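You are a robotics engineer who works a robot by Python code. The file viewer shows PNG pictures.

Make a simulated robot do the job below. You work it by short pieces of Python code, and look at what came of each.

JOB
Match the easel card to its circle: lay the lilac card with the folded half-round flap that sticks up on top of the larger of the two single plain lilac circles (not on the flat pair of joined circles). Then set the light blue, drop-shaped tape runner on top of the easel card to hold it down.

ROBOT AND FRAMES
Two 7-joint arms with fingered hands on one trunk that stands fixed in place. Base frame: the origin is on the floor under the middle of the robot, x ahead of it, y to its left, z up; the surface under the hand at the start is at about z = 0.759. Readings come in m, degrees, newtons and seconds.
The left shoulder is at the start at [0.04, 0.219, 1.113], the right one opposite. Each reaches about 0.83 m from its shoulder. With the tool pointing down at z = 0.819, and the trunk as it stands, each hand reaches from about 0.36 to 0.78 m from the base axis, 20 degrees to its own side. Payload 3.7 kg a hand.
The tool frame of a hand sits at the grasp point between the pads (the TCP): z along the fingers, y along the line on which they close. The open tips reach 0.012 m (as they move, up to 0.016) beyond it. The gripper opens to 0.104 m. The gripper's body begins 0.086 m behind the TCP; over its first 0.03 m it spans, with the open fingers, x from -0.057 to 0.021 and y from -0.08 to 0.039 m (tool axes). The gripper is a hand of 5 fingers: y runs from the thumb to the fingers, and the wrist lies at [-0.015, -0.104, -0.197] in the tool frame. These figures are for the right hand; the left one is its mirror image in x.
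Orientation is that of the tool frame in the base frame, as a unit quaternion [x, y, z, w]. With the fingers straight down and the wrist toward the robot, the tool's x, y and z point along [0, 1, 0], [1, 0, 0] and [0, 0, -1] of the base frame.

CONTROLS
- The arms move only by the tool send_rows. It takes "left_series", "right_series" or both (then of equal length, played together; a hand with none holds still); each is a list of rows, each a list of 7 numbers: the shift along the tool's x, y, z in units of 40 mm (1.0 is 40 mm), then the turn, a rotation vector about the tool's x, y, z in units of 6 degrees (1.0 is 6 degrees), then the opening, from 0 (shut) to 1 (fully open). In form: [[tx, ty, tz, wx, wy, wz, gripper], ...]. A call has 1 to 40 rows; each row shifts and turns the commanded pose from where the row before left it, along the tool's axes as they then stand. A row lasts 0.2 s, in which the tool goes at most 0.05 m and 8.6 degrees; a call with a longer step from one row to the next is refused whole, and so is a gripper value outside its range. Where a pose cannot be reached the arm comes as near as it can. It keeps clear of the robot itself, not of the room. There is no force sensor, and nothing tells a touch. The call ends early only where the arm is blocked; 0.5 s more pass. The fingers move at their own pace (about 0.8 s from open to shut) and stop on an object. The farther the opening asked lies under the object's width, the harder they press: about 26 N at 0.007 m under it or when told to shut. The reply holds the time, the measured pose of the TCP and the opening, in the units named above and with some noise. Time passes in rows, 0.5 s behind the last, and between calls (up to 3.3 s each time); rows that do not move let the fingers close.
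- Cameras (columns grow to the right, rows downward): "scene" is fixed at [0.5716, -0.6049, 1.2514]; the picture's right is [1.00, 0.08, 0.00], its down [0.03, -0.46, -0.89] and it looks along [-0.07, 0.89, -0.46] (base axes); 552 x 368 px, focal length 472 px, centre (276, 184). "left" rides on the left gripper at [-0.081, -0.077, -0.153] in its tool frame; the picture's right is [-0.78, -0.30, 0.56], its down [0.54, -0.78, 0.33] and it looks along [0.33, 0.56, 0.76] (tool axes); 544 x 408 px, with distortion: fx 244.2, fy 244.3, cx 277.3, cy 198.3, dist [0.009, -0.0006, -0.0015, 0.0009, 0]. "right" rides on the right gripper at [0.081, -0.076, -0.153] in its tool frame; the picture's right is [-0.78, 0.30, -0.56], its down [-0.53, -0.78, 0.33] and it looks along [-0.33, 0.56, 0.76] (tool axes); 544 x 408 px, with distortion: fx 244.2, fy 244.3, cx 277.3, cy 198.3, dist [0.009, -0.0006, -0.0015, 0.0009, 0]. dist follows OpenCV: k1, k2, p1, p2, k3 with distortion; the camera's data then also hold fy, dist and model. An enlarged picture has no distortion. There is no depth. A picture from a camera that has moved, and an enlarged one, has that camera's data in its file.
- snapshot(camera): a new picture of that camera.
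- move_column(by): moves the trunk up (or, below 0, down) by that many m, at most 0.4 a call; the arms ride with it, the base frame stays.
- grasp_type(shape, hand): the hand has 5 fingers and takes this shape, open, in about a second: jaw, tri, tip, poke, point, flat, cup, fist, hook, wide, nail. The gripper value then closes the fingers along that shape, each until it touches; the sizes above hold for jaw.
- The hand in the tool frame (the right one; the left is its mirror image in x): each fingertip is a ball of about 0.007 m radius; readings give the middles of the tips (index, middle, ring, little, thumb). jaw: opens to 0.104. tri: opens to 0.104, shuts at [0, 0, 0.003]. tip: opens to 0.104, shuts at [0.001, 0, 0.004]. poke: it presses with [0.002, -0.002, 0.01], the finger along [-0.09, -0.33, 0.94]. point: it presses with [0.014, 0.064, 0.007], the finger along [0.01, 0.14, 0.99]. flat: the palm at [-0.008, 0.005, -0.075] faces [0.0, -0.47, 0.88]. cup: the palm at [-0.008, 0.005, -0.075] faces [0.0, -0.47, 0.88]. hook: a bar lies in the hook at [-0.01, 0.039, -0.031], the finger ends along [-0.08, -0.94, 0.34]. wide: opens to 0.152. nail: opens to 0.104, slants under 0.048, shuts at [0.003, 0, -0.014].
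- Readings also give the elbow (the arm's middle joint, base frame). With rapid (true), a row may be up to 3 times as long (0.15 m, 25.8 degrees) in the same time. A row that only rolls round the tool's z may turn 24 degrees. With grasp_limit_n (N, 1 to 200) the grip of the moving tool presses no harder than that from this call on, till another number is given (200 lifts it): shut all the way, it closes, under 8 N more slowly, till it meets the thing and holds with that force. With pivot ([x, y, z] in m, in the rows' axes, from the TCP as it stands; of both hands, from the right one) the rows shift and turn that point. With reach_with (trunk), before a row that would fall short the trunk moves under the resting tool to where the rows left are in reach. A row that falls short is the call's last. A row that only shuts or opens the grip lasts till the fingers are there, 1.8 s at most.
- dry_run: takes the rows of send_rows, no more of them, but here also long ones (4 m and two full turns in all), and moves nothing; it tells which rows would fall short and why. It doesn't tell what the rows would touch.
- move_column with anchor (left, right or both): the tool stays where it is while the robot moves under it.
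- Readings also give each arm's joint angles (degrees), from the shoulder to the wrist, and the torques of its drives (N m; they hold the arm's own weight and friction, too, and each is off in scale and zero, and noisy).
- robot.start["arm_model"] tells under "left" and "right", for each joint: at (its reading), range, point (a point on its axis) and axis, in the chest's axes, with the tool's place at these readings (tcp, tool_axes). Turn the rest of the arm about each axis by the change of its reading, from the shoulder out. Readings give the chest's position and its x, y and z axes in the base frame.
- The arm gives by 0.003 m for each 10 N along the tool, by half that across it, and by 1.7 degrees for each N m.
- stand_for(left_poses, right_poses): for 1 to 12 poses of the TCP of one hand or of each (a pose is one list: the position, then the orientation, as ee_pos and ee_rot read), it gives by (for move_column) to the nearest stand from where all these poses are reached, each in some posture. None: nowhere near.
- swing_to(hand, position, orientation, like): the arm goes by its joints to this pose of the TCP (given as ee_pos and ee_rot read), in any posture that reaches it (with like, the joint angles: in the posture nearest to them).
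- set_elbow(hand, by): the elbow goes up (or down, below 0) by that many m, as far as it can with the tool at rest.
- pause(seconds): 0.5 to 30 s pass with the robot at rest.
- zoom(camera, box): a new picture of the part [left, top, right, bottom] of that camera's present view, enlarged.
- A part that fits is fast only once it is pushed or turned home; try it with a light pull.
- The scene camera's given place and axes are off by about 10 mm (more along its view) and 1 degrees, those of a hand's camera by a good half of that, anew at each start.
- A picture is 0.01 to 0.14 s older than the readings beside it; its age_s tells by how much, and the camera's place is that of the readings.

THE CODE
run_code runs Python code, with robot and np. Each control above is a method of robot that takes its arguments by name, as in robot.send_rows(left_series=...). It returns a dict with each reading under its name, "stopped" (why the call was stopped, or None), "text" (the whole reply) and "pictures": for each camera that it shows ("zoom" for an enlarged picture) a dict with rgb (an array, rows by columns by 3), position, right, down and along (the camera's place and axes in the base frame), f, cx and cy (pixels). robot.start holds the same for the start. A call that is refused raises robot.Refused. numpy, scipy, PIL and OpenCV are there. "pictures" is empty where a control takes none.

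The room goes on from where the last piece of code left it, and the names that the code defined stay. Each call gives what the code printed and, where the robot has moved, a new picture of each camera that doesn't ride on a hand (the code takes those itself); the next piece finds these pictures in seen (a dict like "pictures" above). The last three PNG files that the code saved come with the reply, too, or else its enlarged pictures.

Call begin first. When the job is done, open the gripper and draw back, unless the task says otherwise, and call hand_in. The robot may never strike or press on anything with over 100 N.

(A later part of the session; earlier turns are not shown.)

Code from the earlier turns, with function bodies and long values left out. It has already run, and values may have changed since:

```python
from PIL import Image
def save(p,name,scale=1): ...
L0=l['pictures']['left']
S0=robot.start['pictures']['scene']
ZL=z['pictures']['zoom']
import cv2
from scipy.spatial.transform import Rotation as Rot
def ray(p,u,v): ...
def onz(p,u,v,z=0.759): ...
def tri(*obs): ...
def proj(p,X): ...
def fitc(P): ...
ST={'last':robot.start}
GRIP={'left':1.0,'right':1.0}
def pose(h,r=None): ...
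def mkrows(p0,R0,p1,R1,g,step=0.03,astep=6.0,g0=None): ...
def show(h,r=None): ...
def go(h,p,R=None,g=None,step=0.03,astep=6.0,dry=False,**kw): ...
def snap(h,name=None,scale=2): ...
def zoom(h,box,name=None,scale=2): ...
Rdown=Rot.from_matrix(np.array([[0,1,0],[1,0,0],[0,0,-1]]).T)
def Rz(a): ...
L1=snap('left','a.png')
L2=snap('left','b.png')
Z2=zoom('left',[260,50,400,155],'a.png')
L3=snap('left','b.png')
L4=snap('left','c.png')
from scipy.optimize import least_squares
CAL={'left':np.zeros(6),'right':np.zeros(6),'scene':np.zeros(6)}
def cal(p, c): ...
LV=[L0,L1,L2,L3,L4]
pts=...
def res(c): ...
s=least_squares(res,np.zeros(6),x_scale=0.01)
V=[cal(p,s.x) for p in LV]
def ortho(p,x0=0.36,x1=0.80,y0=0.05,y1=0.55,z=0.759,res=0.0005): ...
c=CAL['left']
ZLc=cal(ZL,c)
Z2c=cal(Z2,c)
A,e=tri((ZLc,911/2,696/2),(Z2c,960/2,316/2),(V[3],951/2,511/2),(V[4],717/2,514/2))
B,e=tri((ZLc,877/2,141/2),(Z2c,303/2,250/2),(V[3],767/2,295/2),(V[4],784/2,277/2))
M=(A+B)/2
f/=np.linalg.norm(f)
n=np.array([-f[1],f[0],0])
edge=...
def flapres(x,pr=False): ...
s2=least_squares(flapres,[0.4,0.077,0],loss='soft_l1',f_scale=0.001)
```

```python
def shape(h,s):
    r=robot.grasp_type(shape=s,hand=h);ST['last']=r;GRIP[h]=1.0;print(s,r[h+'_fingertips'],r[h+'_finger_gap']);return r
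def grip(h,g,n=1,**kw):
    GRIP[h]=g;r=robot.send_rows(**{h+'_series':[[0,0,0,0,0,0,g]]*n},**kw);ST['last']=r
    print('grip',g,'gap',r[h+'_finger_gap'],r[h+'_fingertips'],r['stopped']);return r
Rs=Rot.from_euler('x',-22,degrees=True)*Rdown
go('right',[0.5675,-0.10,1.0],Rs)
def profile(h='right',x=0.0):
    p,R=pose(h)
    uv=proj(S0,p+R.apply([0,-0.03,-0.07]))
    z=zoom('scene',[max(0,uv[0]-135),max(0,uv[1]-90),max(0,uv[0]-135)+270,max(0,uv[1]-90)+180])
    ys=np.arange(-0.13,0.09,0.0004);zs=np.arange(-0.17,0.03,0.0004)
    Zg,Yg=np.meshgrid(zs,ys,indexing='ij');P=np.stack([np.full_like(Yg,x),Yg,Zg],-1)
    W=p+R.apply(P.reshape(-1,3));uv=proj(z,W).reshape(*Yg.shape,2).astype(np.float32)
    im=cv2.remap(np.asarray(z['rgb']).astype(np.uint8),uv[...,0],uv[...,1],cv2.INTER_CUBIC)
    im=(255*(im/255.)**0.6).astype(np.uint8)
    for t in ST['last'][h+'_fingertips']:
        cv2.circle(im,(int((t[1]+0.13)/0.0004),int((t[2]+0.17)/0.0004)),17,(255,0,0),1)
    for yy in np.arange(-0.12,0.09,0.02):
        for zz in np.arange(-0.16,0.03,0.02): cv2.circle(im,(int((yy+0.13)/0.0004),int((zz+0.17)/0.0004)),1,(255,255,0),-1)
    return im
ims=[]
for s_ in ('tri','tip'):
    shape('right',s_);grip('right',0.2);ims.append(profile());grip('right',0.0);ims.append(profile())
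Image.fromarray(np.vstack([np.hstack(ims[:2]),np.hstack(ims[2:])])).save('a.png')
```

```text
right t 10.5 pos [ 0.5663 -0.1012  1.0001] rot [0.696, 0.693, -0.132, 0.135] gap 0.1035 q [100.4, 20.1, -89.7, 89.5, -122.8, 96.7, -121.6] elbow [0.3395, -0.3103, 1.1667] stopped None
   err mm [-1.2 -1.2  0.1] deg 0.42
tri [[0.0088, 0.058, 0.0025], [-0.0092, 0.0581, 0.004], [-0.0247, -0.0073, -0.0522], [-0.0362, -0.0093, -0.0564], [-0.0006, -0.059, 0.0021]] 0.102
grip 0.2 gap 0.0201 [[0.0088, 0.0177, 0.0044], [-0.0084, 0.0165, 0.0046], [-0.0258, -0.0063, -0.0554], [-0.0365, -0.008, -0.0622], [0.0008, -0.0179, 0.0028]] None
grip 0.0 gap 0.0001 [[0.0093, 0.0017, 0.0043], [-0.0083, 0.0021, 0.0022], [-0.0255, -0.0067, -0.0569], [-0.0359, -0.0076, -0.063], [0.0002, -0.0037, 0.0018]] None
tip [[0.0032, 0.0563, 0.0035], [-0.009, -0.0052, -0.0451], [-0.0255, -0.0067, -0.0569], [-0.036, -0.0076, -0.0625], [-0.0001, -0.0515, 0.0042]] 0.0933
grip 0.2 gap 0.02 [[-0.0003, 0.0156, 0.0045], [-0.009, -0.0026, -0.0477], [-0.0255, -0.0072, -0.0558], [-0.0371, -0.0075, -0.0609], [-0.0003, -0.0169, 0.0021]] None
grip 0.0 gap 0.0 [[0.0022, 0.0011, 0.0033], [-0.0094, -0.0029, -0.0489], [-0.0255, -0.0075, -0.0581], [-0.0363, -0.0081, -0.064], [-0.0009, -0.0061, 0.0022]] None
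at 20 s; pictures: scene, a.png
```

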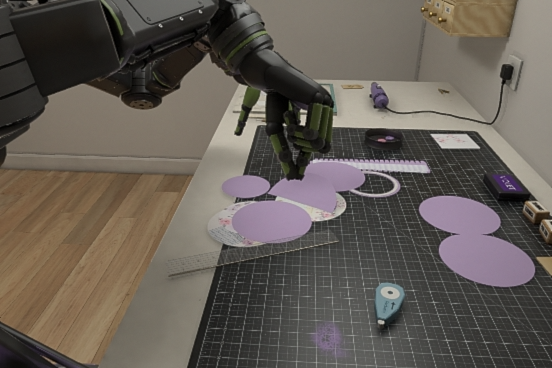

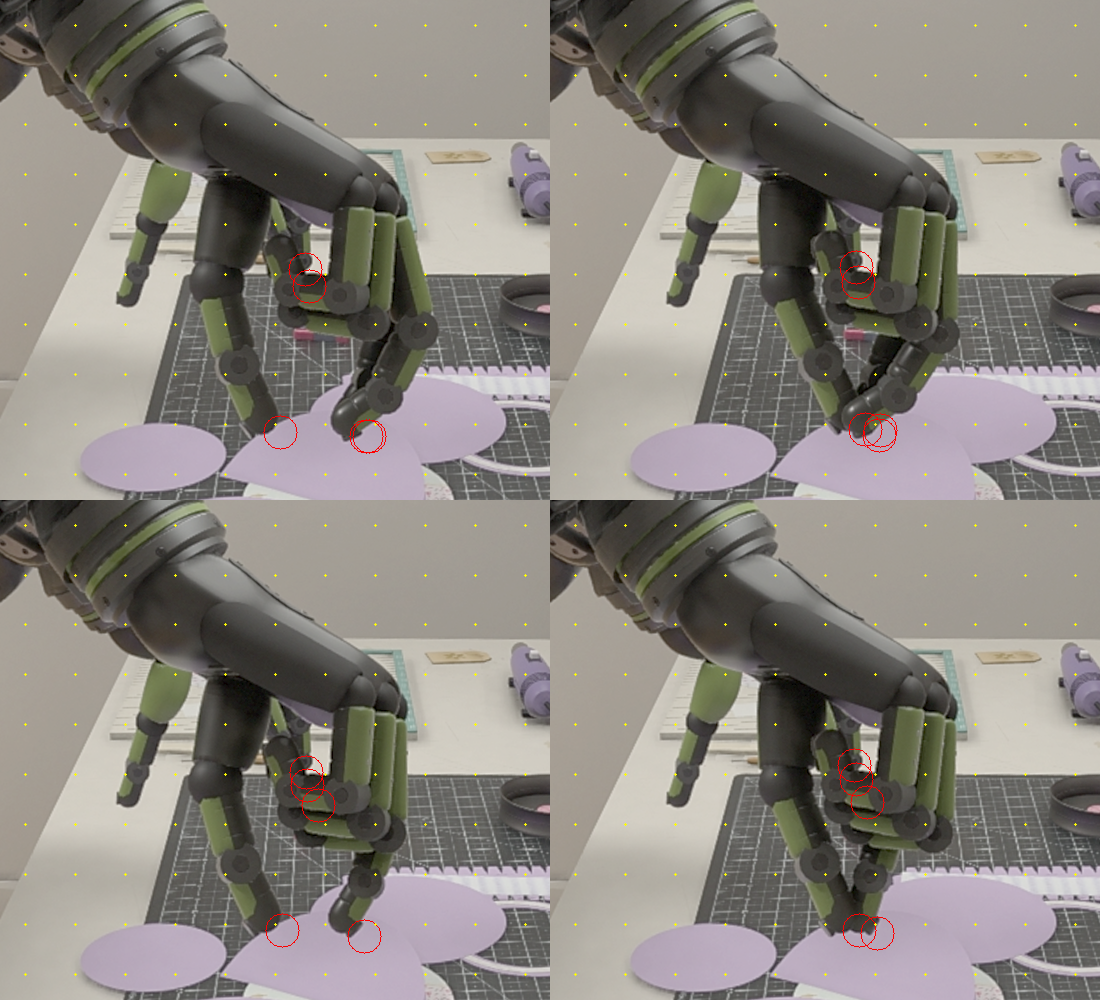

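```python
shape('right','jaw')
go('right',[0.52,-0.10,0.93],Rz(50)*Rdown)
R1=snap('right','a.png')
zoom('scene',[225,205,325,272],'b.png')
uv=proj(R1,[0.54,0.11,0.764]);print(uv)
x0=np.clip(uv[0]-70,0,404);y0=np.clip(uv[1]-52,0,303)
ZR1=zoom('right',[x0,y0,x0+140,y0+105],'c.png')
```

```text
jaw [[0.0027, 0.0521, 0.005], [-0.0111, 0.0551, 0.005], [-0.0285, 0.0496, 0.002], [-0.0433, 0.0451, -0.0128], [-0.003, -0.0527, 0.0035]] 0.0967
right t 25.5 pos [ 0.5194 -0.0991  0.9287] rot [0.343, 0.939, 0.0, 0.0] gap 0.0987 q [89.4, 43.4, -86.0, 100.0, -94.7, 56.9, -172.0] elbow [0.2821, -0.4239, 1.1089] stopped None
   err mm [-0.6  0.9 -1.3] deg 0.13
[188.6124 125.8865]
at 26 s; pictures: scene, a.png, b.png, c.png
```

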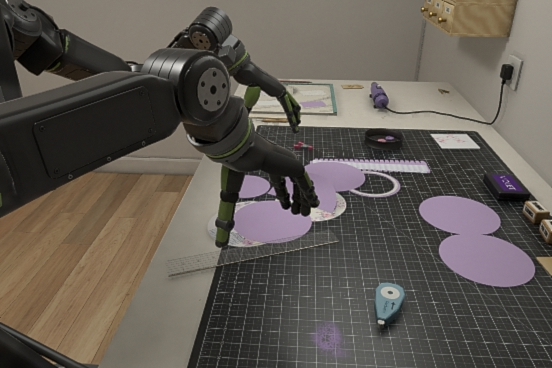

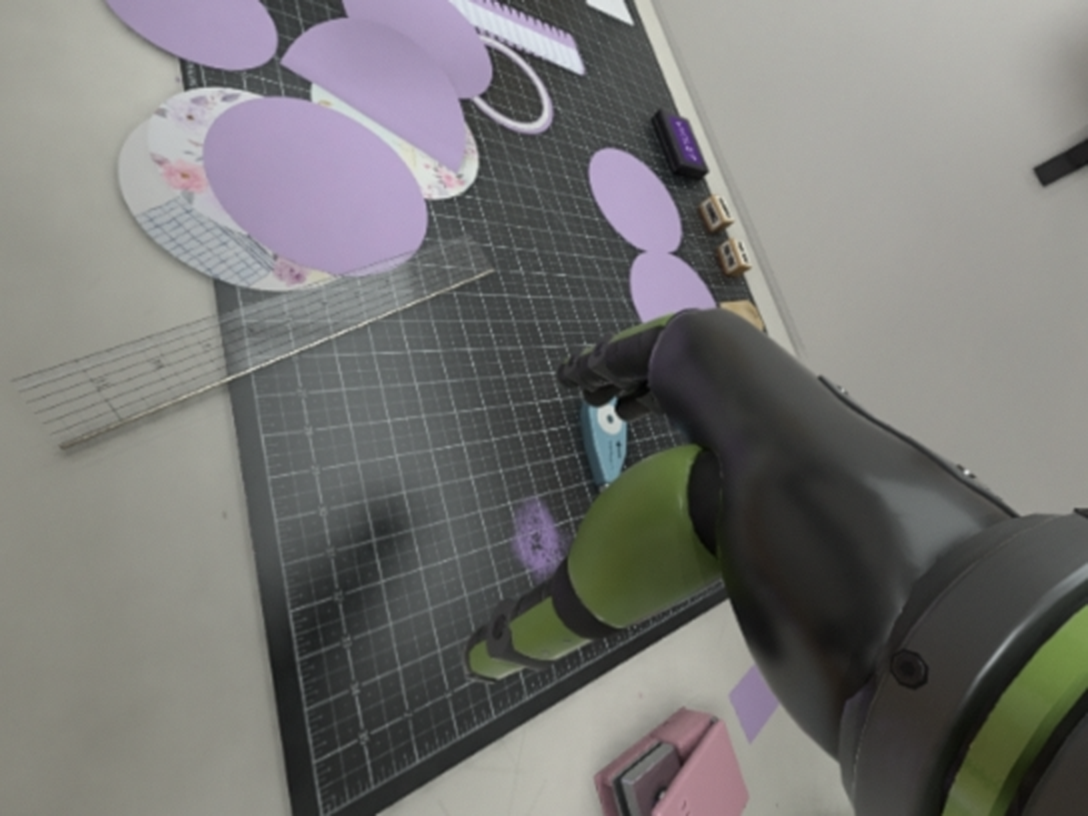

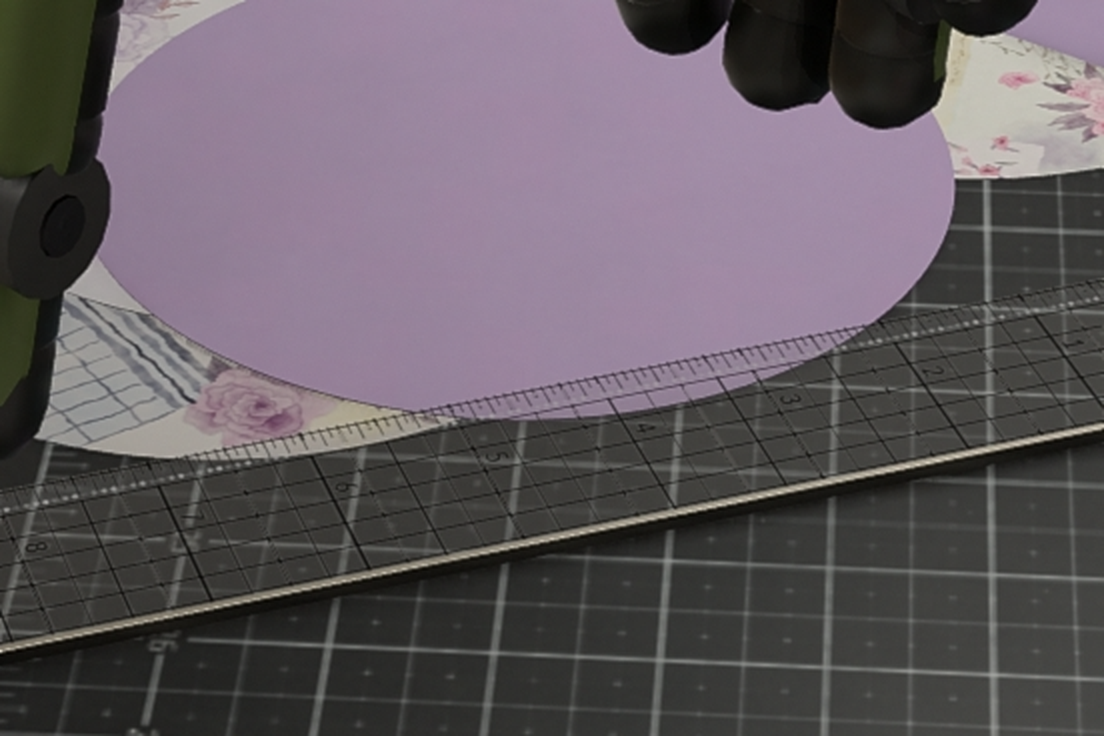

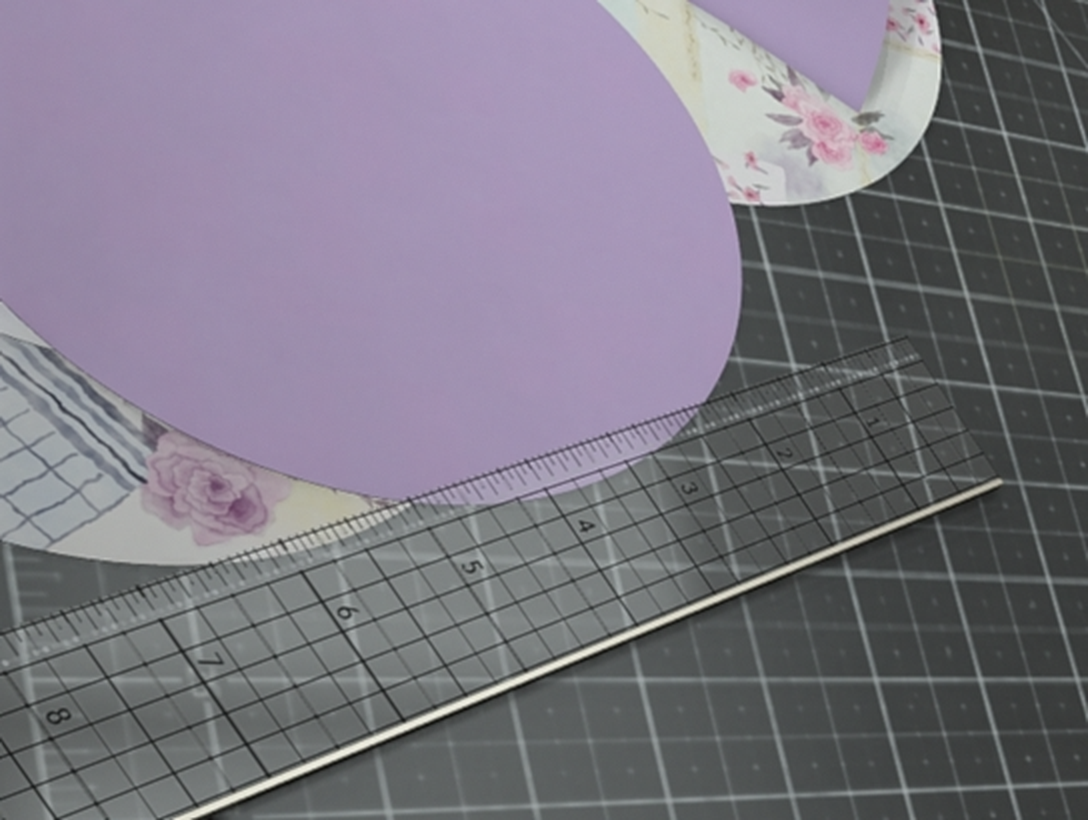

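```python
AM=robot.start['arm_model']
def fk(h,q,chest=np.array([0.0028,0.0017,1.1112]),full=False):
    m=AM[h];T=np.eye(3);t=np.zeros(3);P=[]
    for i in range(7):
        a=np.array(m['axis'][i]);a=a/np.linalg.norm(a);p=np.array(m['point'][i]);P.append(chest+T@p+t)
        Ri=Rot.from_rotvec(a*np.radians(q[i]-m['at'][i])).as_matrix()
        t=T@(p-Ri@p)+t;T=T@Ri
    pos=chest+T@np.array(m['tcp'])+t;R=T@np.array(m['tool_axes']).T
    return (pos,R,np.array(P)) if full else (pos,R)
print(fk('left',ST['last']['left_joint angles'])[0],ST['last']['left_ee_pos'],ST['last']['chest position'])
def ik(h,p,R,q0=None,dz=0,tries=6,seed=0):
    rg=np.array(AM[h]['range']);ch=np.array([0.0028,0.0017,1.1112+dz]);Rm=R.as_matrix();rs=np.random.RandomState(seed);sols=[]
    mid=rg.mean(1);half=(rg[:,1]-rg[:,0])/2
    def r(q):
        pp,RR=fk(h,q,ch)
        return np.r_[(pp-p)*1000,np.degrees(Rot.from_matrix(Rm.T@RR).as_rotvec())*3,0.6*((q-mid)/half)**4]
    for k in range(tries):
        s0=np.clip(np.array(q0,float),rg[:,0]+1,rg[:,1]-1) if (q0 is not None and k==0) else rs.uniform(rg[:,0]*.7+mid*.3,rg[:,1]*.7+mid*.3)
        s=least_squares(r,s0,bounds=(rg[:,0],rg[:,1]),max_nfev=40)
        sols.append((s.cost,np.linalg.norm(s.fun[:6]),s.x))
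    sols.sort(key=lambda a:a[0]);return sols
ALF=np.radians(26)
def pinch(Mf,head,phi,delta,s=0.064,lat=0.0):
    # Mf fold middle, head: heading of n (fold -> round part)
    nn=np.array([np.cos(np.radians(head)),np.sin(np.radians(head)),0]);ff=np.array([nn[1],-nn[0],0]);ez=np.array([0,0,1.])
    d=nn*np.cos(ALF)+ez*np.sin(ALF);N=np.cross(ff,d);ph=np.radians(phi)
    z=-np.cos(ph)*d+np.sin(ph)*ff;y=-N;x=np.cross(y,z)
    R=Rot.from_matrix(np.array([x,y,z]).T)*Rot.from_euler('x',-delta,degrees=True)
    return Mf+s*d-lat*ff,R
HEAD0=61.6;CB=np.array([0.519,0.1715,0.7655])
import time
t0=time.time()
p,R=pinch(M,HEAD0,0,10);print(p,R.as_matrix())
for dz in (0,-0.1):
  for phi in (0,15,30,45):
    p,R=pinch(M,HEAD0,phi,10);s=ik('left',p,R,dz=dz,tries=4)[0]
    print('pick',dz,phi,round(s[1],1),s[2].round(0),fk('left',s[2],np.array([0,0,1.111+dz]),True)[2][3].round(3))
print(time.time()-t0)
```

```text
[0.4971 0.3019 0.9043] [0.4978, 0.3023, 0.9003] [0.0027, -0.0001, 1.1104]
[0.5964 0.2962 0.7925] [[-0.8796  0.2796 -0.3848]
 [ 0.4756  0.517  -0.7117]
 [ 0.     -0.809  -0.5878]]
pick 0 0 8.3 [ 75.  17. -24.   8.  40. -92.  47.] [0.338 0.305 1.051]
pick 0 15 0.0 [  75.   37.  -85.   39.  -75.   77. -108.] [0.296 0.392 1.047]
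pick 0 30 0.0 [ 68.  48. -76.  59. -82.  66. -88.] [0.252 0.439 1.032]
pick 0 45 0.0 [ 61.  55. -72.  74. -89.  53. -68.] [0.216 0.466 1.023]
pick -0.1 0 1.5 [  87.   20.  -70.    8.   84. -100.   51.] [0.343 0.307 1.002]
pick -0.1 15 0.0 [  89.   41.  -93.   47.  -69.   83. -102.] [0.29  0.411 1.005]
pick -0.1 30 0.0 [ 81.  51. -81.  65. -78.  74. -82.] [0.249 0.454 0.983]
pick -0.1 45 0.0 [ 70.  58. -69.  80. -89.  65. -63.] [0.213 0.477 0.958]
3.8923847675323486
at 26 s; pictures: none, as the robot has not moved
```

```python
def uv2(a):return np.array([np.cos(np.radians(a)),np.sin(np.radians(a)),0])
for phi in (15,25):
  for head in (25,10,-10,180,200,220,235):
    Mf=CB+0.010*uv2(120)+uv2(head)*(0.010-0.150)
    p,R=pinch(Mf,head,phi,10);s=ik('left',p,R,dz=0,tries=5)[0]
    print('place',phi,head,p.round(3),round(s[1],1),s[2].round(0),fk('left',s[2],full=True)[2][3].round(3))
# finger clearance (left hand: x mirrored), centres and radii
def parts(shape_,gap):
    o=gap/2+0.007
    if shape_=='tri':
        k=(gap-0.02)/2
        return {'itip':([-0.009,o,0.0045],.007),'mtip':([0.009,o,0.0045],.007),'mDIP':([0.010,0.030+k*.9,-0.008],.0075),'mPIP':([0.011,0.045+k*.6,-0.034],.008),'rPIP':([0.028,0.028,-0.036],.008),'lPIP':([0.043,0.022,-0.046],.008),'mMCP':([0.011,0.03,-0.087],.01),'lMCP':([0.045,0.026,-0.088],.01)}
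    k=(gap-0.02)/2
    return {'itip':([0,o,0.0045],.007),'iDIP':([0,0.025+k*.9,-0.014],.0075),'mPIP':([0.011,0.034,-0.032],.008),'rPIP':([0.028,0.028,-0.036],.008),'lPIP':([0.043,0.022,-0.046],.008),'mMCP':([0.011,0.03,-0.087],.01),'lMCP':([0.045,0.026,-0.088],.01)}
for sh in ('tri','tip'):
  for phi,de in ((15,0),(15,10),(25,0),(25,10),(20,15)):
    p,R=pinch(M,HEAD0,phi,de,s=0.066)
    print(sh,phi,de,{k:round((p+R.apply(c_))[2]*1000-r_*1000-M[2]*1000,1) for k,(c_,r_) in parts(sh,0.014).items()})
```

```text
place 15 25 [0.439 0.145 0.794] 0.0 [ 73.  44. -87.  87.  97. -77.  78.] [0.274 0.424 1.041]
place 15 10 [0.433 0.166 0.794] 0.0 [ 77.  42. -93.  82. 101. -80.  60.] [0.284 0.416 1.056]
place 15 -10 [0.433 0.194 0.794] 0.0 [ 80.  38. -98.  76. 103. -84.  38.] [0.299 0.4   1.067]
place 15 180 [0.596 0.18  0.794] 0.0 [  78.   27.  -94.   80.   62.  -79. -109.] [0.327 0.343 1.05 ]
place 15 200 [0.592 0.208 0.794] 0.0 [  84.   23. -103.   74. -110.   79.   88.] [0.337 0.327 1.075]
place 15 220 [0.577 0.233 0.794] 0.0 [  81.   22.  -99.   68. -110.   85.  102.] [0.338 0.321 1.063]
place 15 235 [0.561 0.248 0.794] 0.0 [  80.   22.  -96.   64. -109.   90.  112.] [0.337 0.32  1.056]
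place 25 25 [0.439 0.145 0.794] 0.0 [ 70.  49. -85.  92. -83.  70. -95.] [0.253 0.445 1.038]
place 25 10 [0.433 0.166 0.794] 0.0 [ 74.  47. -90.  86. 102. -75.  66.] [0.264 0.436 1.049]
place 25 -10 [0.433 0.194 0.794] 0.0 [ 77.  42. -94.  77. 105. -82.  43.] [0.283 0.418 1.057]
place 25 180 [0.596 0.18  0.794] 0.0 [  77.   21.  -94.   74.   60.  -85. -102.] [0.337 0.314 1.044]
place 25 200 [0.592 0.208 0.794] 0.0 [  84.   17. -106.   64. -107.   83.   93.] [0.348 0.293 1.075]
place 25 220 [0.577 0.233 0.794] 0.0 [  79.   16.  -95.   56. -111.   92.  103.] [0.345 0.287 1.05 ]
place 25 235 [0.561 0.248 0.794] 0.0 [  80.   15.  -97.   50. -105.   93.  113.] [0.347 0.283 1.055]
tri 15 0 {'itip': np.float64(8.5), 'mtip': np.float64(6.4), 'mDIP': np.float64(-0.9), 'mPIP': np.float64(-4.7), 'rPIP': np.float64(7.8), 'lPIP': np.float64(15.8), 'mMCP': np.float64(27.6), 'lMCP': np.float64(27.7)}
tri 15 10 {'itip': np.float64(9.0), 'mtip': np.float64(7.0), 'mDIP': np.float64(2.7), 'mPIP': np.float64(4.1), 'rPIP': np.float64(15.7), 'lPIP': np.float64(24.6), 'mMCP': np.float64(43.2), 'lMCP': np.float64(43.2)}
tri 25 0 {'itip': np.float64(9.2), 'mtip': np.float64(5.9), 'mDIP': np.float64(-1.8), 'mPIP': np.float64(-6.4), 'rPIP': np.float64(4.9), 'lPIP': np.float64(11.5), 'mMCP': np.float64(24.5), 'lMCP': np.float64(22.2)}
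tri 25 10 {'itip': np.float64(9.7), 'mtip': np.float64(6.4), 'mDIP': np.float64(1.7), 'mPIP': np.float64(2.2), 'rPIP': np.float64(12.6), 'lPIP': np.float64(20.2), 'mMCP': np.float64(40.0), 'lMCP': np.float64(37.5)}
tri 20 15 {'itip': np.float64(9.8), 'mtip': np.float64(7.1), 'mDIP': np.float64(4.2), 'mPIP': np.float64(7.8), 'rPIP': np.float64(18.1), 'lPIP': np.float64(26.7), 'mMCP': np.float64(49.3), 'lMCP': np.float64(47.9)}
tip 15 0 {'itip': np.float64(7.4), 'iDIP': np.float64(7.3), 'mPIP': np.float64(2.7), 'rPIP': np.float64(7.8), 'lPIP': np.float64(15.8), 'mMCP': np.float64(27.6), 'lMCP': np.float64(27.7)}
tip 15 10 {'itip': np.float64(8.0), 'iDIP': np.float64(11.4), 'mPIP': np.float64(10.4), 'rPIP': np.float64(15.7), 'lPIP': np.float64(24.6), 'mMCP': np.float64(43.2), 'lMCP': np.float64(43.2)}
tip 25 0 {'itip': np.float64(7.6), 'iDIP': np.float64(7.0), 'mPIP': np.float64(1.0), 'rPIP': np.float64(4.9), 'lPIP': np.float64(11.5), 'mMCP': np.float64(24.5), 'lMCP': np.float64(22.2)}
tip 25 10 {'itip': np.float64(8.0), 'iDIP': np.float64(10.9), 'mPIP': np.float64(8.7), 'rPIP': np.float64(12.6), 'lPIP': np.float64(20.2), 'mMCP': np.float64(40.0), 'lMCP': np.float64(37.5)}
tip 20 15 {'itip': np.float64(8.4), 'iDIP': np.float64(13.3), 'mPIP': np.float64(13.6), 'rPIP': np.float64(18.1), 'lPIP': np.float64(26.7), 'mMCP': np.float64(49.3), 'lMCP': np.float64(47.9)}
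at 26 s; pictures: none, as the robot has not moved
```

```python
PHI,DEL=22,11
pP,RP=pinch(M,HEAD0,PHI,DEL,s=0.066)
print(pP,RP.as_matrix())
print('table edge',onz(V[1],1087/2,421/2),onz(V[1],835/2,815/2))
for nm,(p,R) in {'pick':(pP,RP),'pre':(pP+RP.apply([0,0,-0.04]),RP),'high':(pP+RP.apply([0,0,-0.04])+[-0.02,0,0.08],RP)}.items():
    for q0 in ([70,42,-80,50,100,-72,75],[70,42,-80,50,-80,72,-100]):
        s=ik('left',p,R,q0=q0,tries=1)[0];print(nm,round(s[1],1),s[2].round(0))
pH=pP+RP.apply([0,0,-0.04])+[-0.02,0,0.08]
go('left',pH,RP,dry=True)
print(robot.stand_for(left_poses=[[*map(float,pP),*map(float,RP.as_quat())]])['text'])
```

```text
[0.5973 0.2978 0.7934] [[-0.9757  0.2174 -0.0258]
 [ 0.1448  0.5524 -0.8209]
 [-0.1642 -0.8047 -0.5705]]
table edge [0.3224 0.3099 0.759 ] [0.3197 0.4924 0.759 ]
pick 0.0 [ 69.  42. -73.  50.  95. -75.  83.]
pick 0.0 [ 73.  43. -82.  50. -78.  71. -98.]
pre 0.0 [ 73.  43. -74.  46.  98. -78.  78.]
pre 0.0 [  76.   44.  -84.   46.  -75.   75. -102.]
high 0.0 [ 81.  51. -78.  59. 101. -83.  86.]
high 0.0 [ 83.  51. -81.  59. -78.  82. -94.]
every row is in reach
left fingertips at the last pose, as now bent (base frame): [[0.597, 0.359, 0.849], [0.581, 0.361, 0.845], [0.565, 0.367, 0.843], [0.55, 0.383, 0.854], [0.566, 0.296, 0.942]]
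by: -0.1
at 26 s; pictures: scene
```

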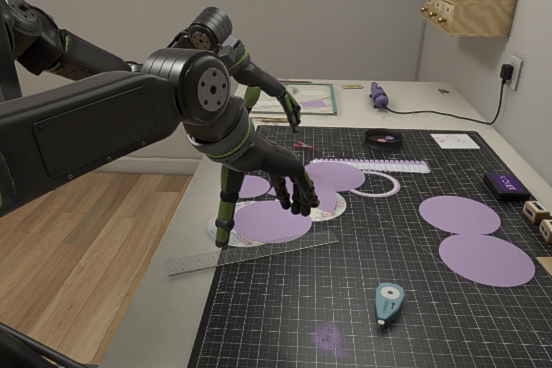

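```python
shape('left','tri');grip('left',0.16)
go('left',pH,RP,step=0.02,astep=5)
print(ST['last']['left_fingertips'],ST['last']['chest position'])
L5=snap('left','a.png')
go('left',pP,RP,dry=True)
```

```text
tri [[-0.0091, 0.058, 0.0022], [0.0092, 0.0589, 0.0036], [0.0266, -0.0074, -0.0499], [0.0371, -0.0089, -0.0561], [-0.0002, -0.0591, 0.0022]] 0.1023
grip 0.16 gap 0.0162 [[-0.0094, 0.0152, 0.0047], [0.0091, 0.0153, 0.0041], [0.0237, -0.0063, -0.0552], [0.0357, -0.0086, -0.0625], [0.0003, -0.0163, 0.0031]] None
left t 32.4 pos [0.5793 0.329  0.8967] rot [0.103, 0.88, -0.462, 0.04] gap 0.0163 q [57.5, 35.5, -16.7, 60.5, 56.7, -107.8, 82.3] elbow [0.2699, 0.3997, 0.9892] stopped None
   err mm [ 0.9658 -1.5954  0.4658] deg 0.09
[[-0.0094, 0.0152, 0.0047], [0.0091, 0.0153, 0.0041], [0.0237, -0.0063, -0.0552], [0.0357, -0.0086, -0.0625], [0.0003, -0.0163, 0.0031]] [0.0031, 0.0008, 1.1119]
every row is in reach
left fingertips at the last pose, as now bent (base frame): [[0.609, 0.303, 0.78], [0.591, 0.305, 0.777], [0.573, 0.344, 0.826], [0.561, 0.35, 0.83], [0.593, 0.288, 0.804]]
at 32 s; pictures: scene, a.png
```

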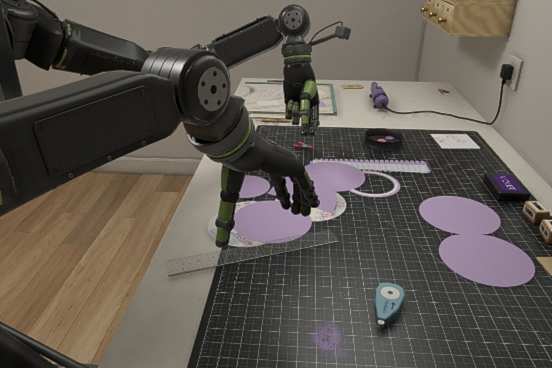

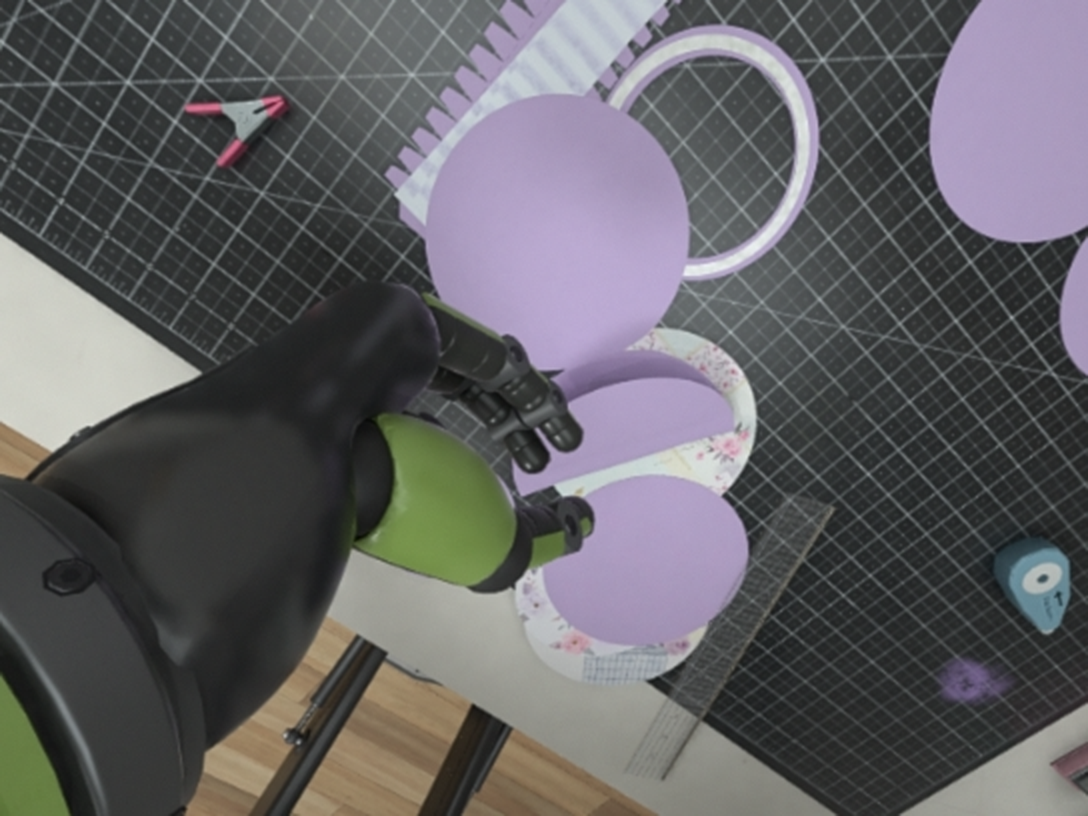

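```python
r=robot.set_elbow(hand='left',by=0.07);ST['last']=r;show('left')
L5=snap('left')
go('left',pP+RP.apply([0,0,-0.04])+[0,0,0.015],RP,step=0.012)
L6=snap('left')
def cardpts(Mf,head,al=ALF):
    nn=uv2(head);ff=np.array([nn[1],-nn[0],0]);d=nn*np.cos(al)+np.array([0,0,np.sin(al)])
    t=np.linspace(0,np.pi,40)[:,None];t2=np.linspace(0,2*np.pi,60)[:,None]
    return [Mf+0.0762*np.cos(t)*ff+0.080*np.sin(t)*d, Mf+0.0762*np.cos(t)*ff+0.0775*np.sin(t)*nn, Mf+0.1506*nn+0.077*(np.cos(t2)*ff+np.sin(t2)*nn)]
def overlay(p,curves,name,scale=2,tips=None):
    im=cv2.resize(np.asarray(p['rgb']).astype(np.uint8),None,fx=scale,fy=scale,interpolation=cv2.INTER_CUBIC)
    for C in curves:
        for u,v in (proj(p,C)+.5)*scale-.5:
            if abs(u)<5000 and abs(v)<5000:cv2.circle(im,(int(round(u)),int(round(v))),1,(255,0,0),-1)
    if tips is not None:
        for X in tips:
            u,v=(proj(p,X)+.5)*scale-.5;rr=0.007*p['f']*scale/((X-p['position'])@p['along'])
            cv2.circle(im,(int(u),int(v)),int(rr),(255,255,0),1)
    Image.fromarray(im).save(name)
def tipsW(h):
    p,R=pose(h);return p+R.apply(np.array(ST['last'][h+'_fingertips']))
overlay(cal(L5,c),cardpts(M,HEAD0),'a.png')
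overlay(cal(L6,c),cardpts(M,HEAD0),'b.png',tips=tipsW('left'))
Z6=zoom('left',[220,160,380,280]);overlay(cal(Z6,c),cardpts(M,HEAD0),'c.png',tips=tipsW('left'))
```

```text
left t 34.0 pos [0.5793 0.3291 0.8967] rot [0.104, 0.88, -0.462, 0.04] gap 0.0163 q [73.6, 49.7, -61.5, 60.3, 90.6, -89.2, 87.8] elbow [0.2493, 0.4478, 1.0597] stopped None
left t 36.4 pos [0.5987 0.3319 0.8314] rot [0.104, 0.88, -0.461, 0.039] gap 0.0163 q [69.3, 43.7, -61.5, 48.8, 88.5, -83.4, 80.2] elbow [0.2665, 0.4238, 1.0329] stopped None
   err mm [0.3658 1.3046 0.1658] deg 0.15
at 36 s; pictures: scene, a.png, b.png, c.png
```

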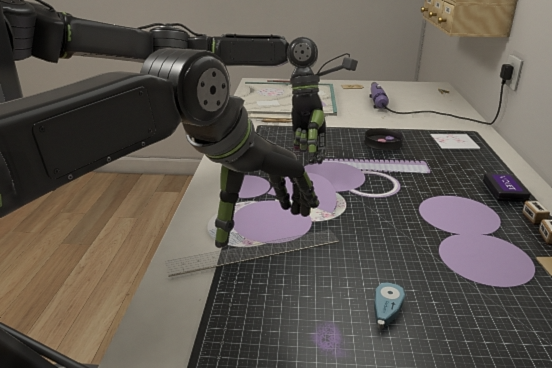

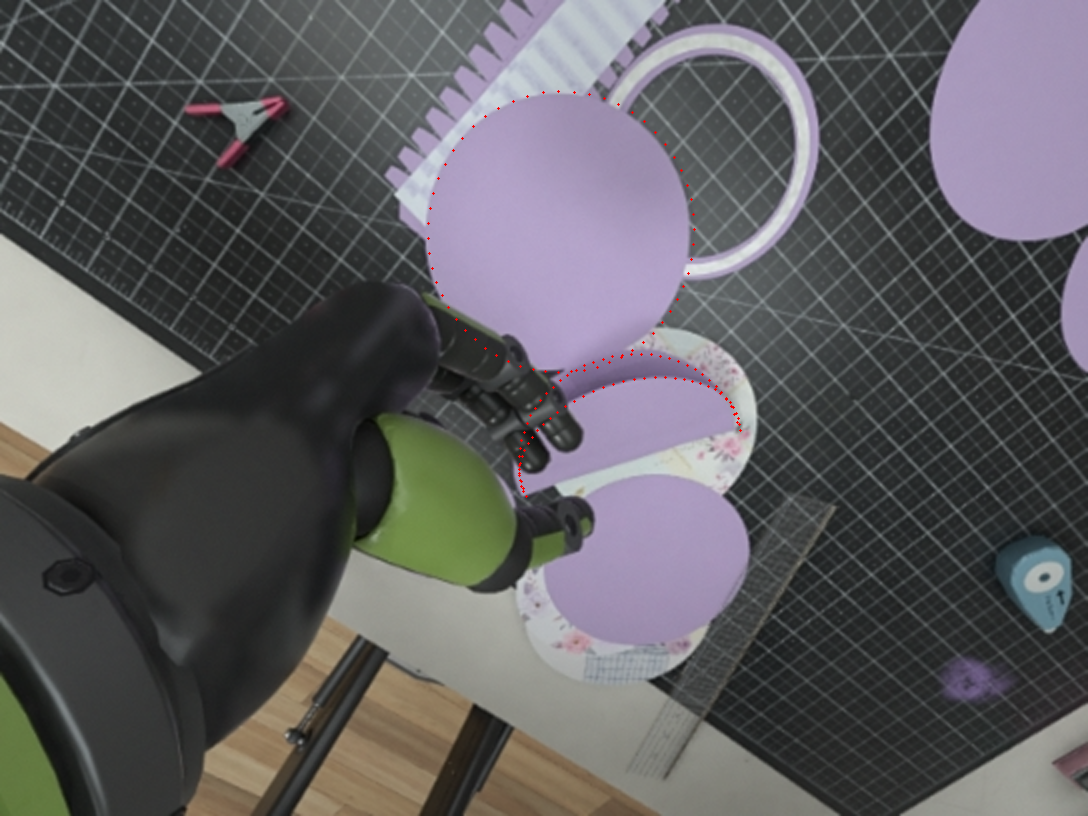

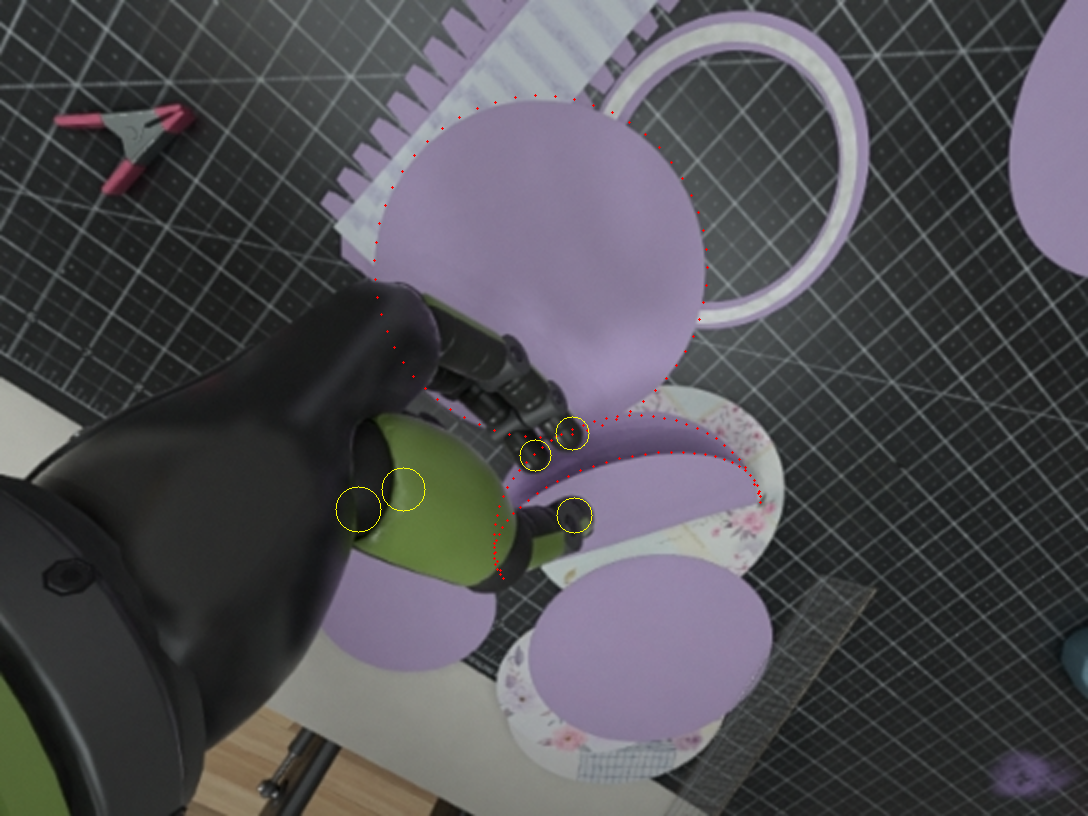

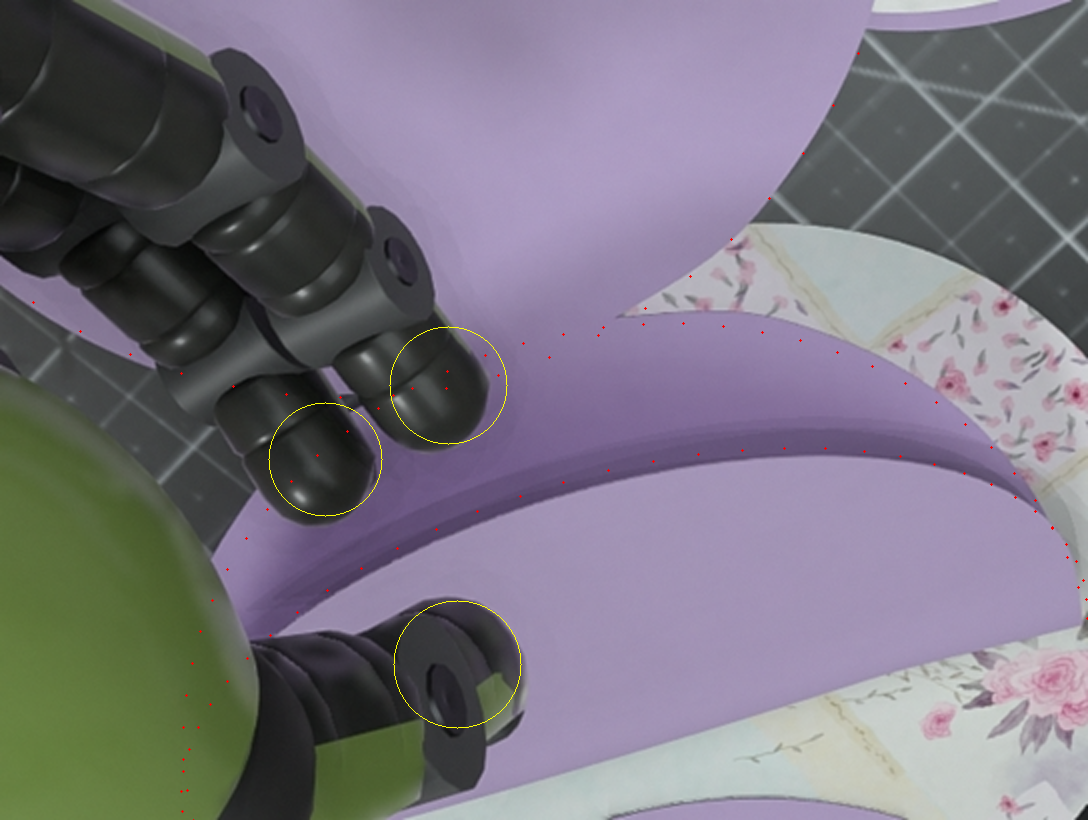

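```python
nn=uv2(HEAD0);ff=np.array([nn[1],-nn[0],0]);dd=nn*np.cos(ALF)+np.array([0,0,np.sin(ALF)]);NU=np.cross(ff,dd)
pG=M+0.065*dd+0.003*NU
go('left',pG+0.032*dd,RP,step=0.006)
Z7=zoom('left',[220,160,380,280]);overlay(cal(Z7,c),cardpts(M,HEAD0),'a.png',tips=tipsW('left'))
print('tips over flap plane mm',(tipsW('left')-M)@NU*1000,'along',(tipsW('left')-M)@dd*1000)
go('left',pG+0.014*dd,RP,step=0.004)
Z8=zoom('left',[220,160,380,280]);overlay(cal(Z8,c),cardpts(M,HEAD0),'b.png',tips=tipsW('left'))
print('tips over flap plane mm',(tipsW('left')-M)@NU*1000,'along',(tipsW('left')-M)@dd*1000)
zoom('scene',[255,125,375,205],'c.png')
```

```text
left t 38.0 pos [0.6113 0.3207 0.8073] rot [0.1, 0.881, -0.462, 0.04] gap 0.0163 q [68.7, 39.3, -61.7, 42.6, 87.5, -81.2, 78.2] elbow [0.2836, 0.4062, 1.0274] stopped None
   err mm [ 1.3722 -0.4117 -2.4009] deg 0.35
tips over flap plane mm [-15.1398 -15.0524  17.5608  21.2622  16.1203] along [ 98.1729  91.7252 136.2727 137.9535  90.4125]
left t 39.2 pos [0.6003 0.3074 0.8045] rot [0.103, 0.88, -0.461, 0.038] gap 0.0163 q [66.5, 41.2, -61.5, 49.1, 87.3, -80.2, 82.0] elbow [0.2722, 0.4138, 1.0173] stopped None
   err mm [-1.933   0.5195  2.6898] deg 0.16
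tips over flap plane mm [-10.2119 -10.1691  22.4186  26.0922  21.0241] along [ 81.6796  75.3536 120.1027 121.8751  73.9363]
at 39 s; pictures: scene, a.png, b.png, c.png
```

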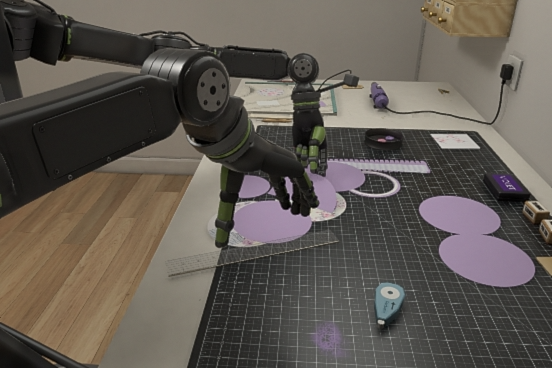

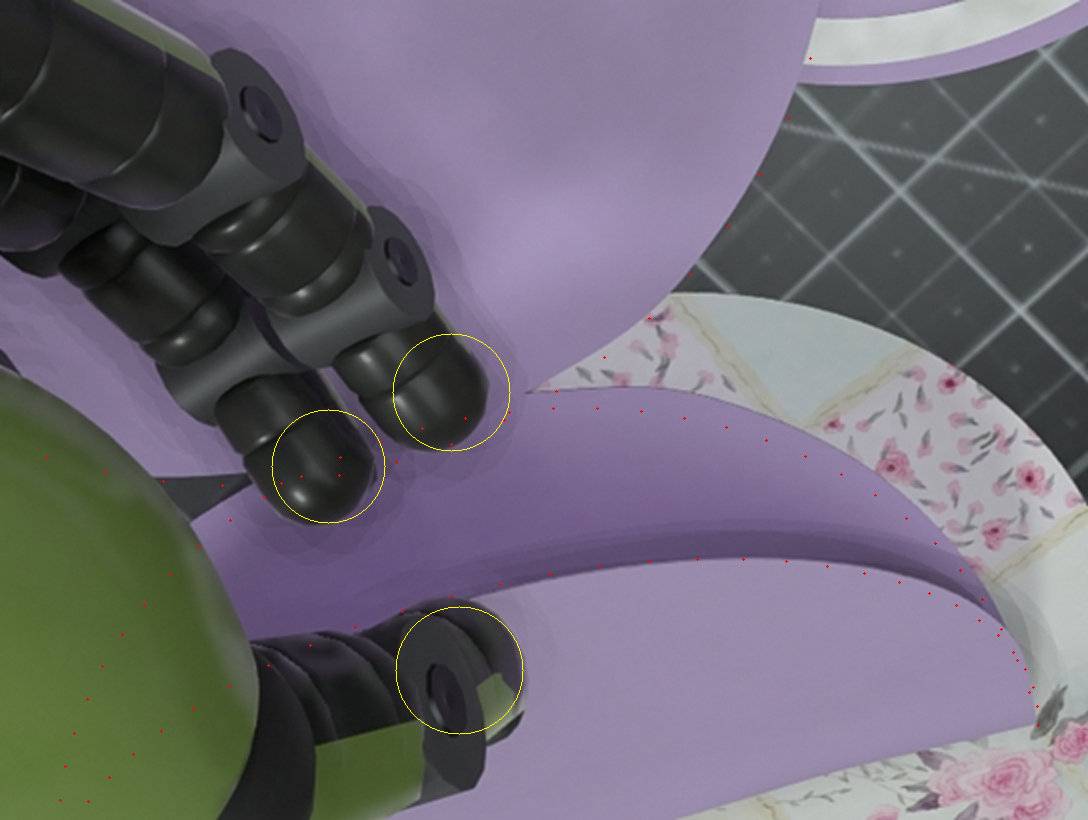

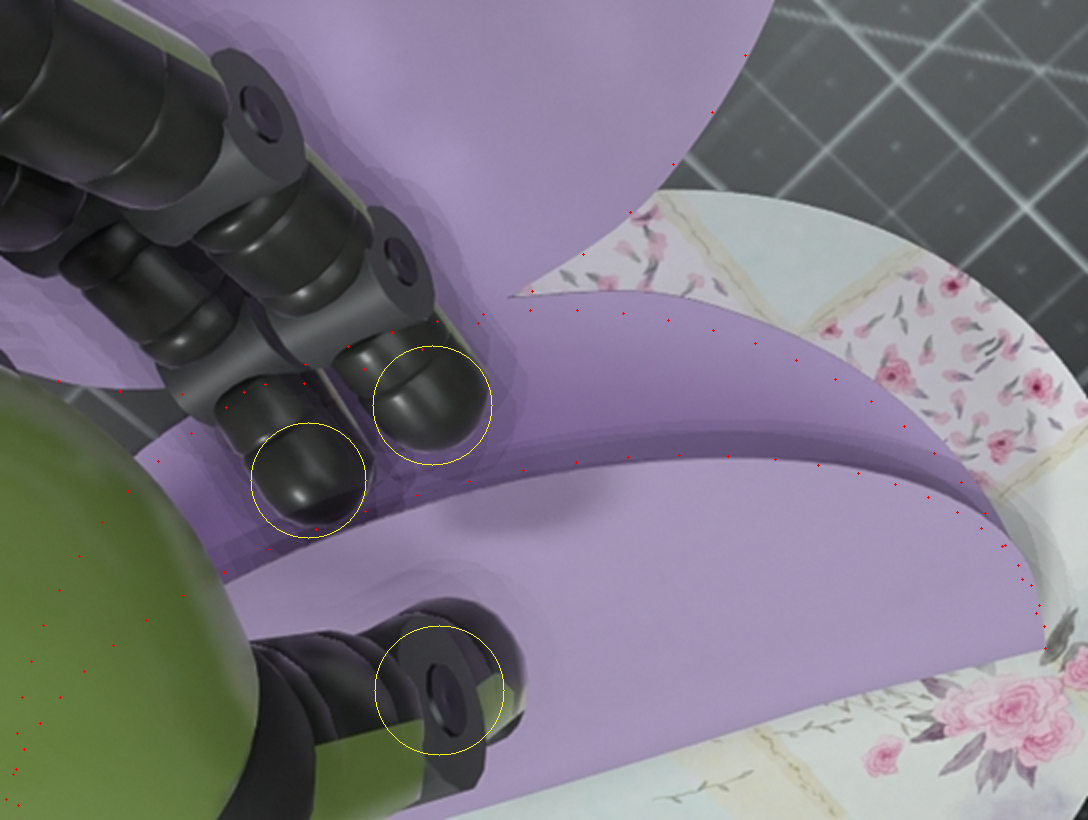

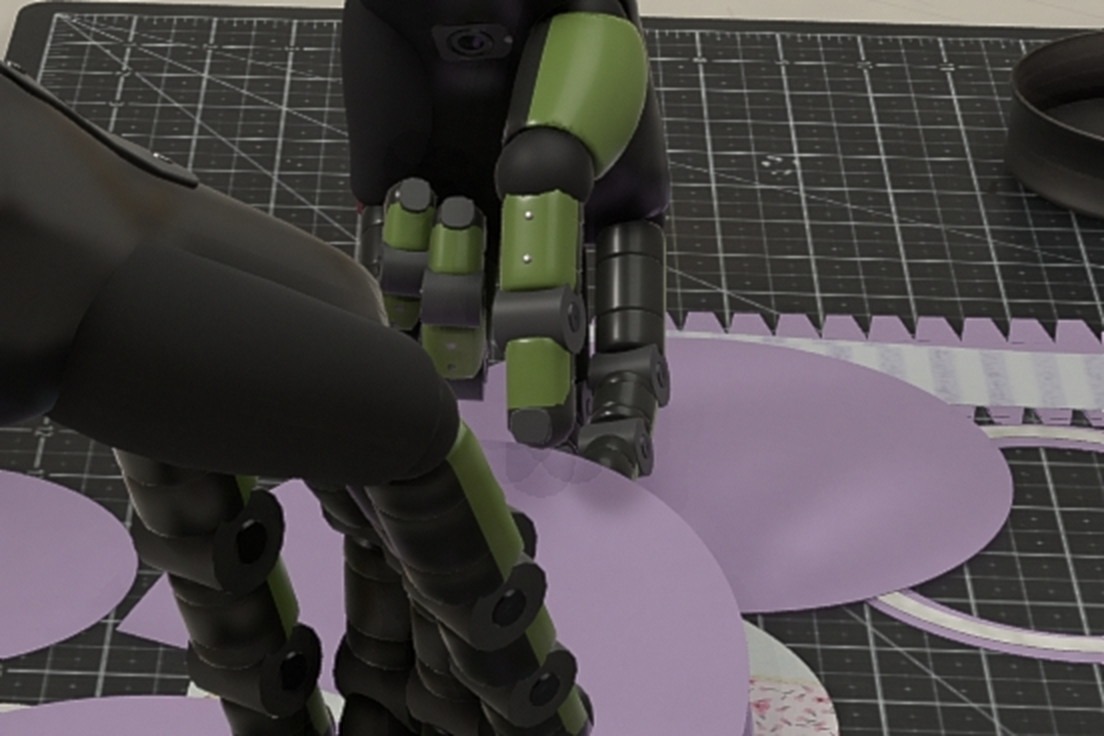

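```python
CMD={}
def settle(h,n=5):
    P=[];Q=[]
    for i in range(n):
        r=robot.pause(seconds=0.5);ST['last']=r;P.append(r[h+'_ee_pos']);Q.append(r[h+'_ee_rot'])
    CMD[h]=(np.mean(P,0),Rot.from_quat(Q).mean());print('mean',CMD[h][0],'sd mm',np.std(P,0)*1000)
def mv(h,p,R=None,g=None,step=0.02,astep=5.0,dry=False,**kw):
    p0,R0=CMD[h];p=np.array(p,float)
    if R is None:R=R0
    if g is None:g=GRIP[h]
    rows=mkrows(p0,R0,p,R,g,step,astep)
    if dry:
        r=robot.dry_run(**{h+'_series':rows[:40]});print(r['text']);return r
    GRIP[h]=g
    for i in range(0,len(rows),40):
        r=robot.send_rows(**{h+'_series':rows[i:i+40]},**kw);ST['last']=r
        if r['stopped']:break
    CMD[h]=(p,R) if not r['stopped'] else pose(h)
    show(h);pp,RR=pose(h)
    print('   err mm',(pp-p)*1000,'deg',round(np.degrees((RR.inv()*R).magnitude()),2))
    return r
def tipsW(h):
    p,R=CMD[h];return p+R.apply(np.array(ST['last'][h+'_fingertips']))
settle('left',6)
print('tips over flap plane mm',(tipsW('left')-M)@NU*1000,'along',(tipsW('left')-M)@dd*1000)
mv('left',pG,RP,step=0.003)
settle('left',4)
print('tips over flap plane mm',(tipsW('left')-M)@NU*1000,'along',(tipsW('left')-M)@dd*1000,'lat',(tipsW('left')-M)@ff*1000)
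Z9=zoom('left',[220,160,380,280]);overlay(cal(Z9,c),cardpts(M,HEAD0),'a.png',tips=tipsW('left'))
L9=snap('left');overlay(cal(L9,c),cardpts(M,HEAD0),'b.png')
```

```text
mean [0.6003 0.3074 0.8048] sd mm [0.0471 0.0745 0.0373]
tips over flap plane mm [-9.9478 -9.9118 22.6649 26.3334 21.2852] along [ 81.7816  75.4754 120.2617 122.0495  74.0456]
left t 43.8 pos [0.5968 0.2951 0.7939] rot [0.104, 0.88, -0.461, 0.038] gap 0.0163 q [65.3, 41.7, -63.1, 52.2, 88.0, -78.1, 84.2] elbow [0.2675, 0.4166, 1.0157] stopped None
   err mm [ 0.5518 -0.7118 -1.773 ] deg 0.21
mean [0.5967 0.2953 0.7938] sd mm [0. 0. 0.]
tips over flap plane mm [-14.4108 -14.371   18.2068  21.8776  16.8244] along [ 65.8693  59.5676 104.3661 106.1579  58.1386] lat [  9.9825  -7.4217 -41.0072 -54.6416   2.6683]
at 46 s; pictures: scene, a.png, b.png
```

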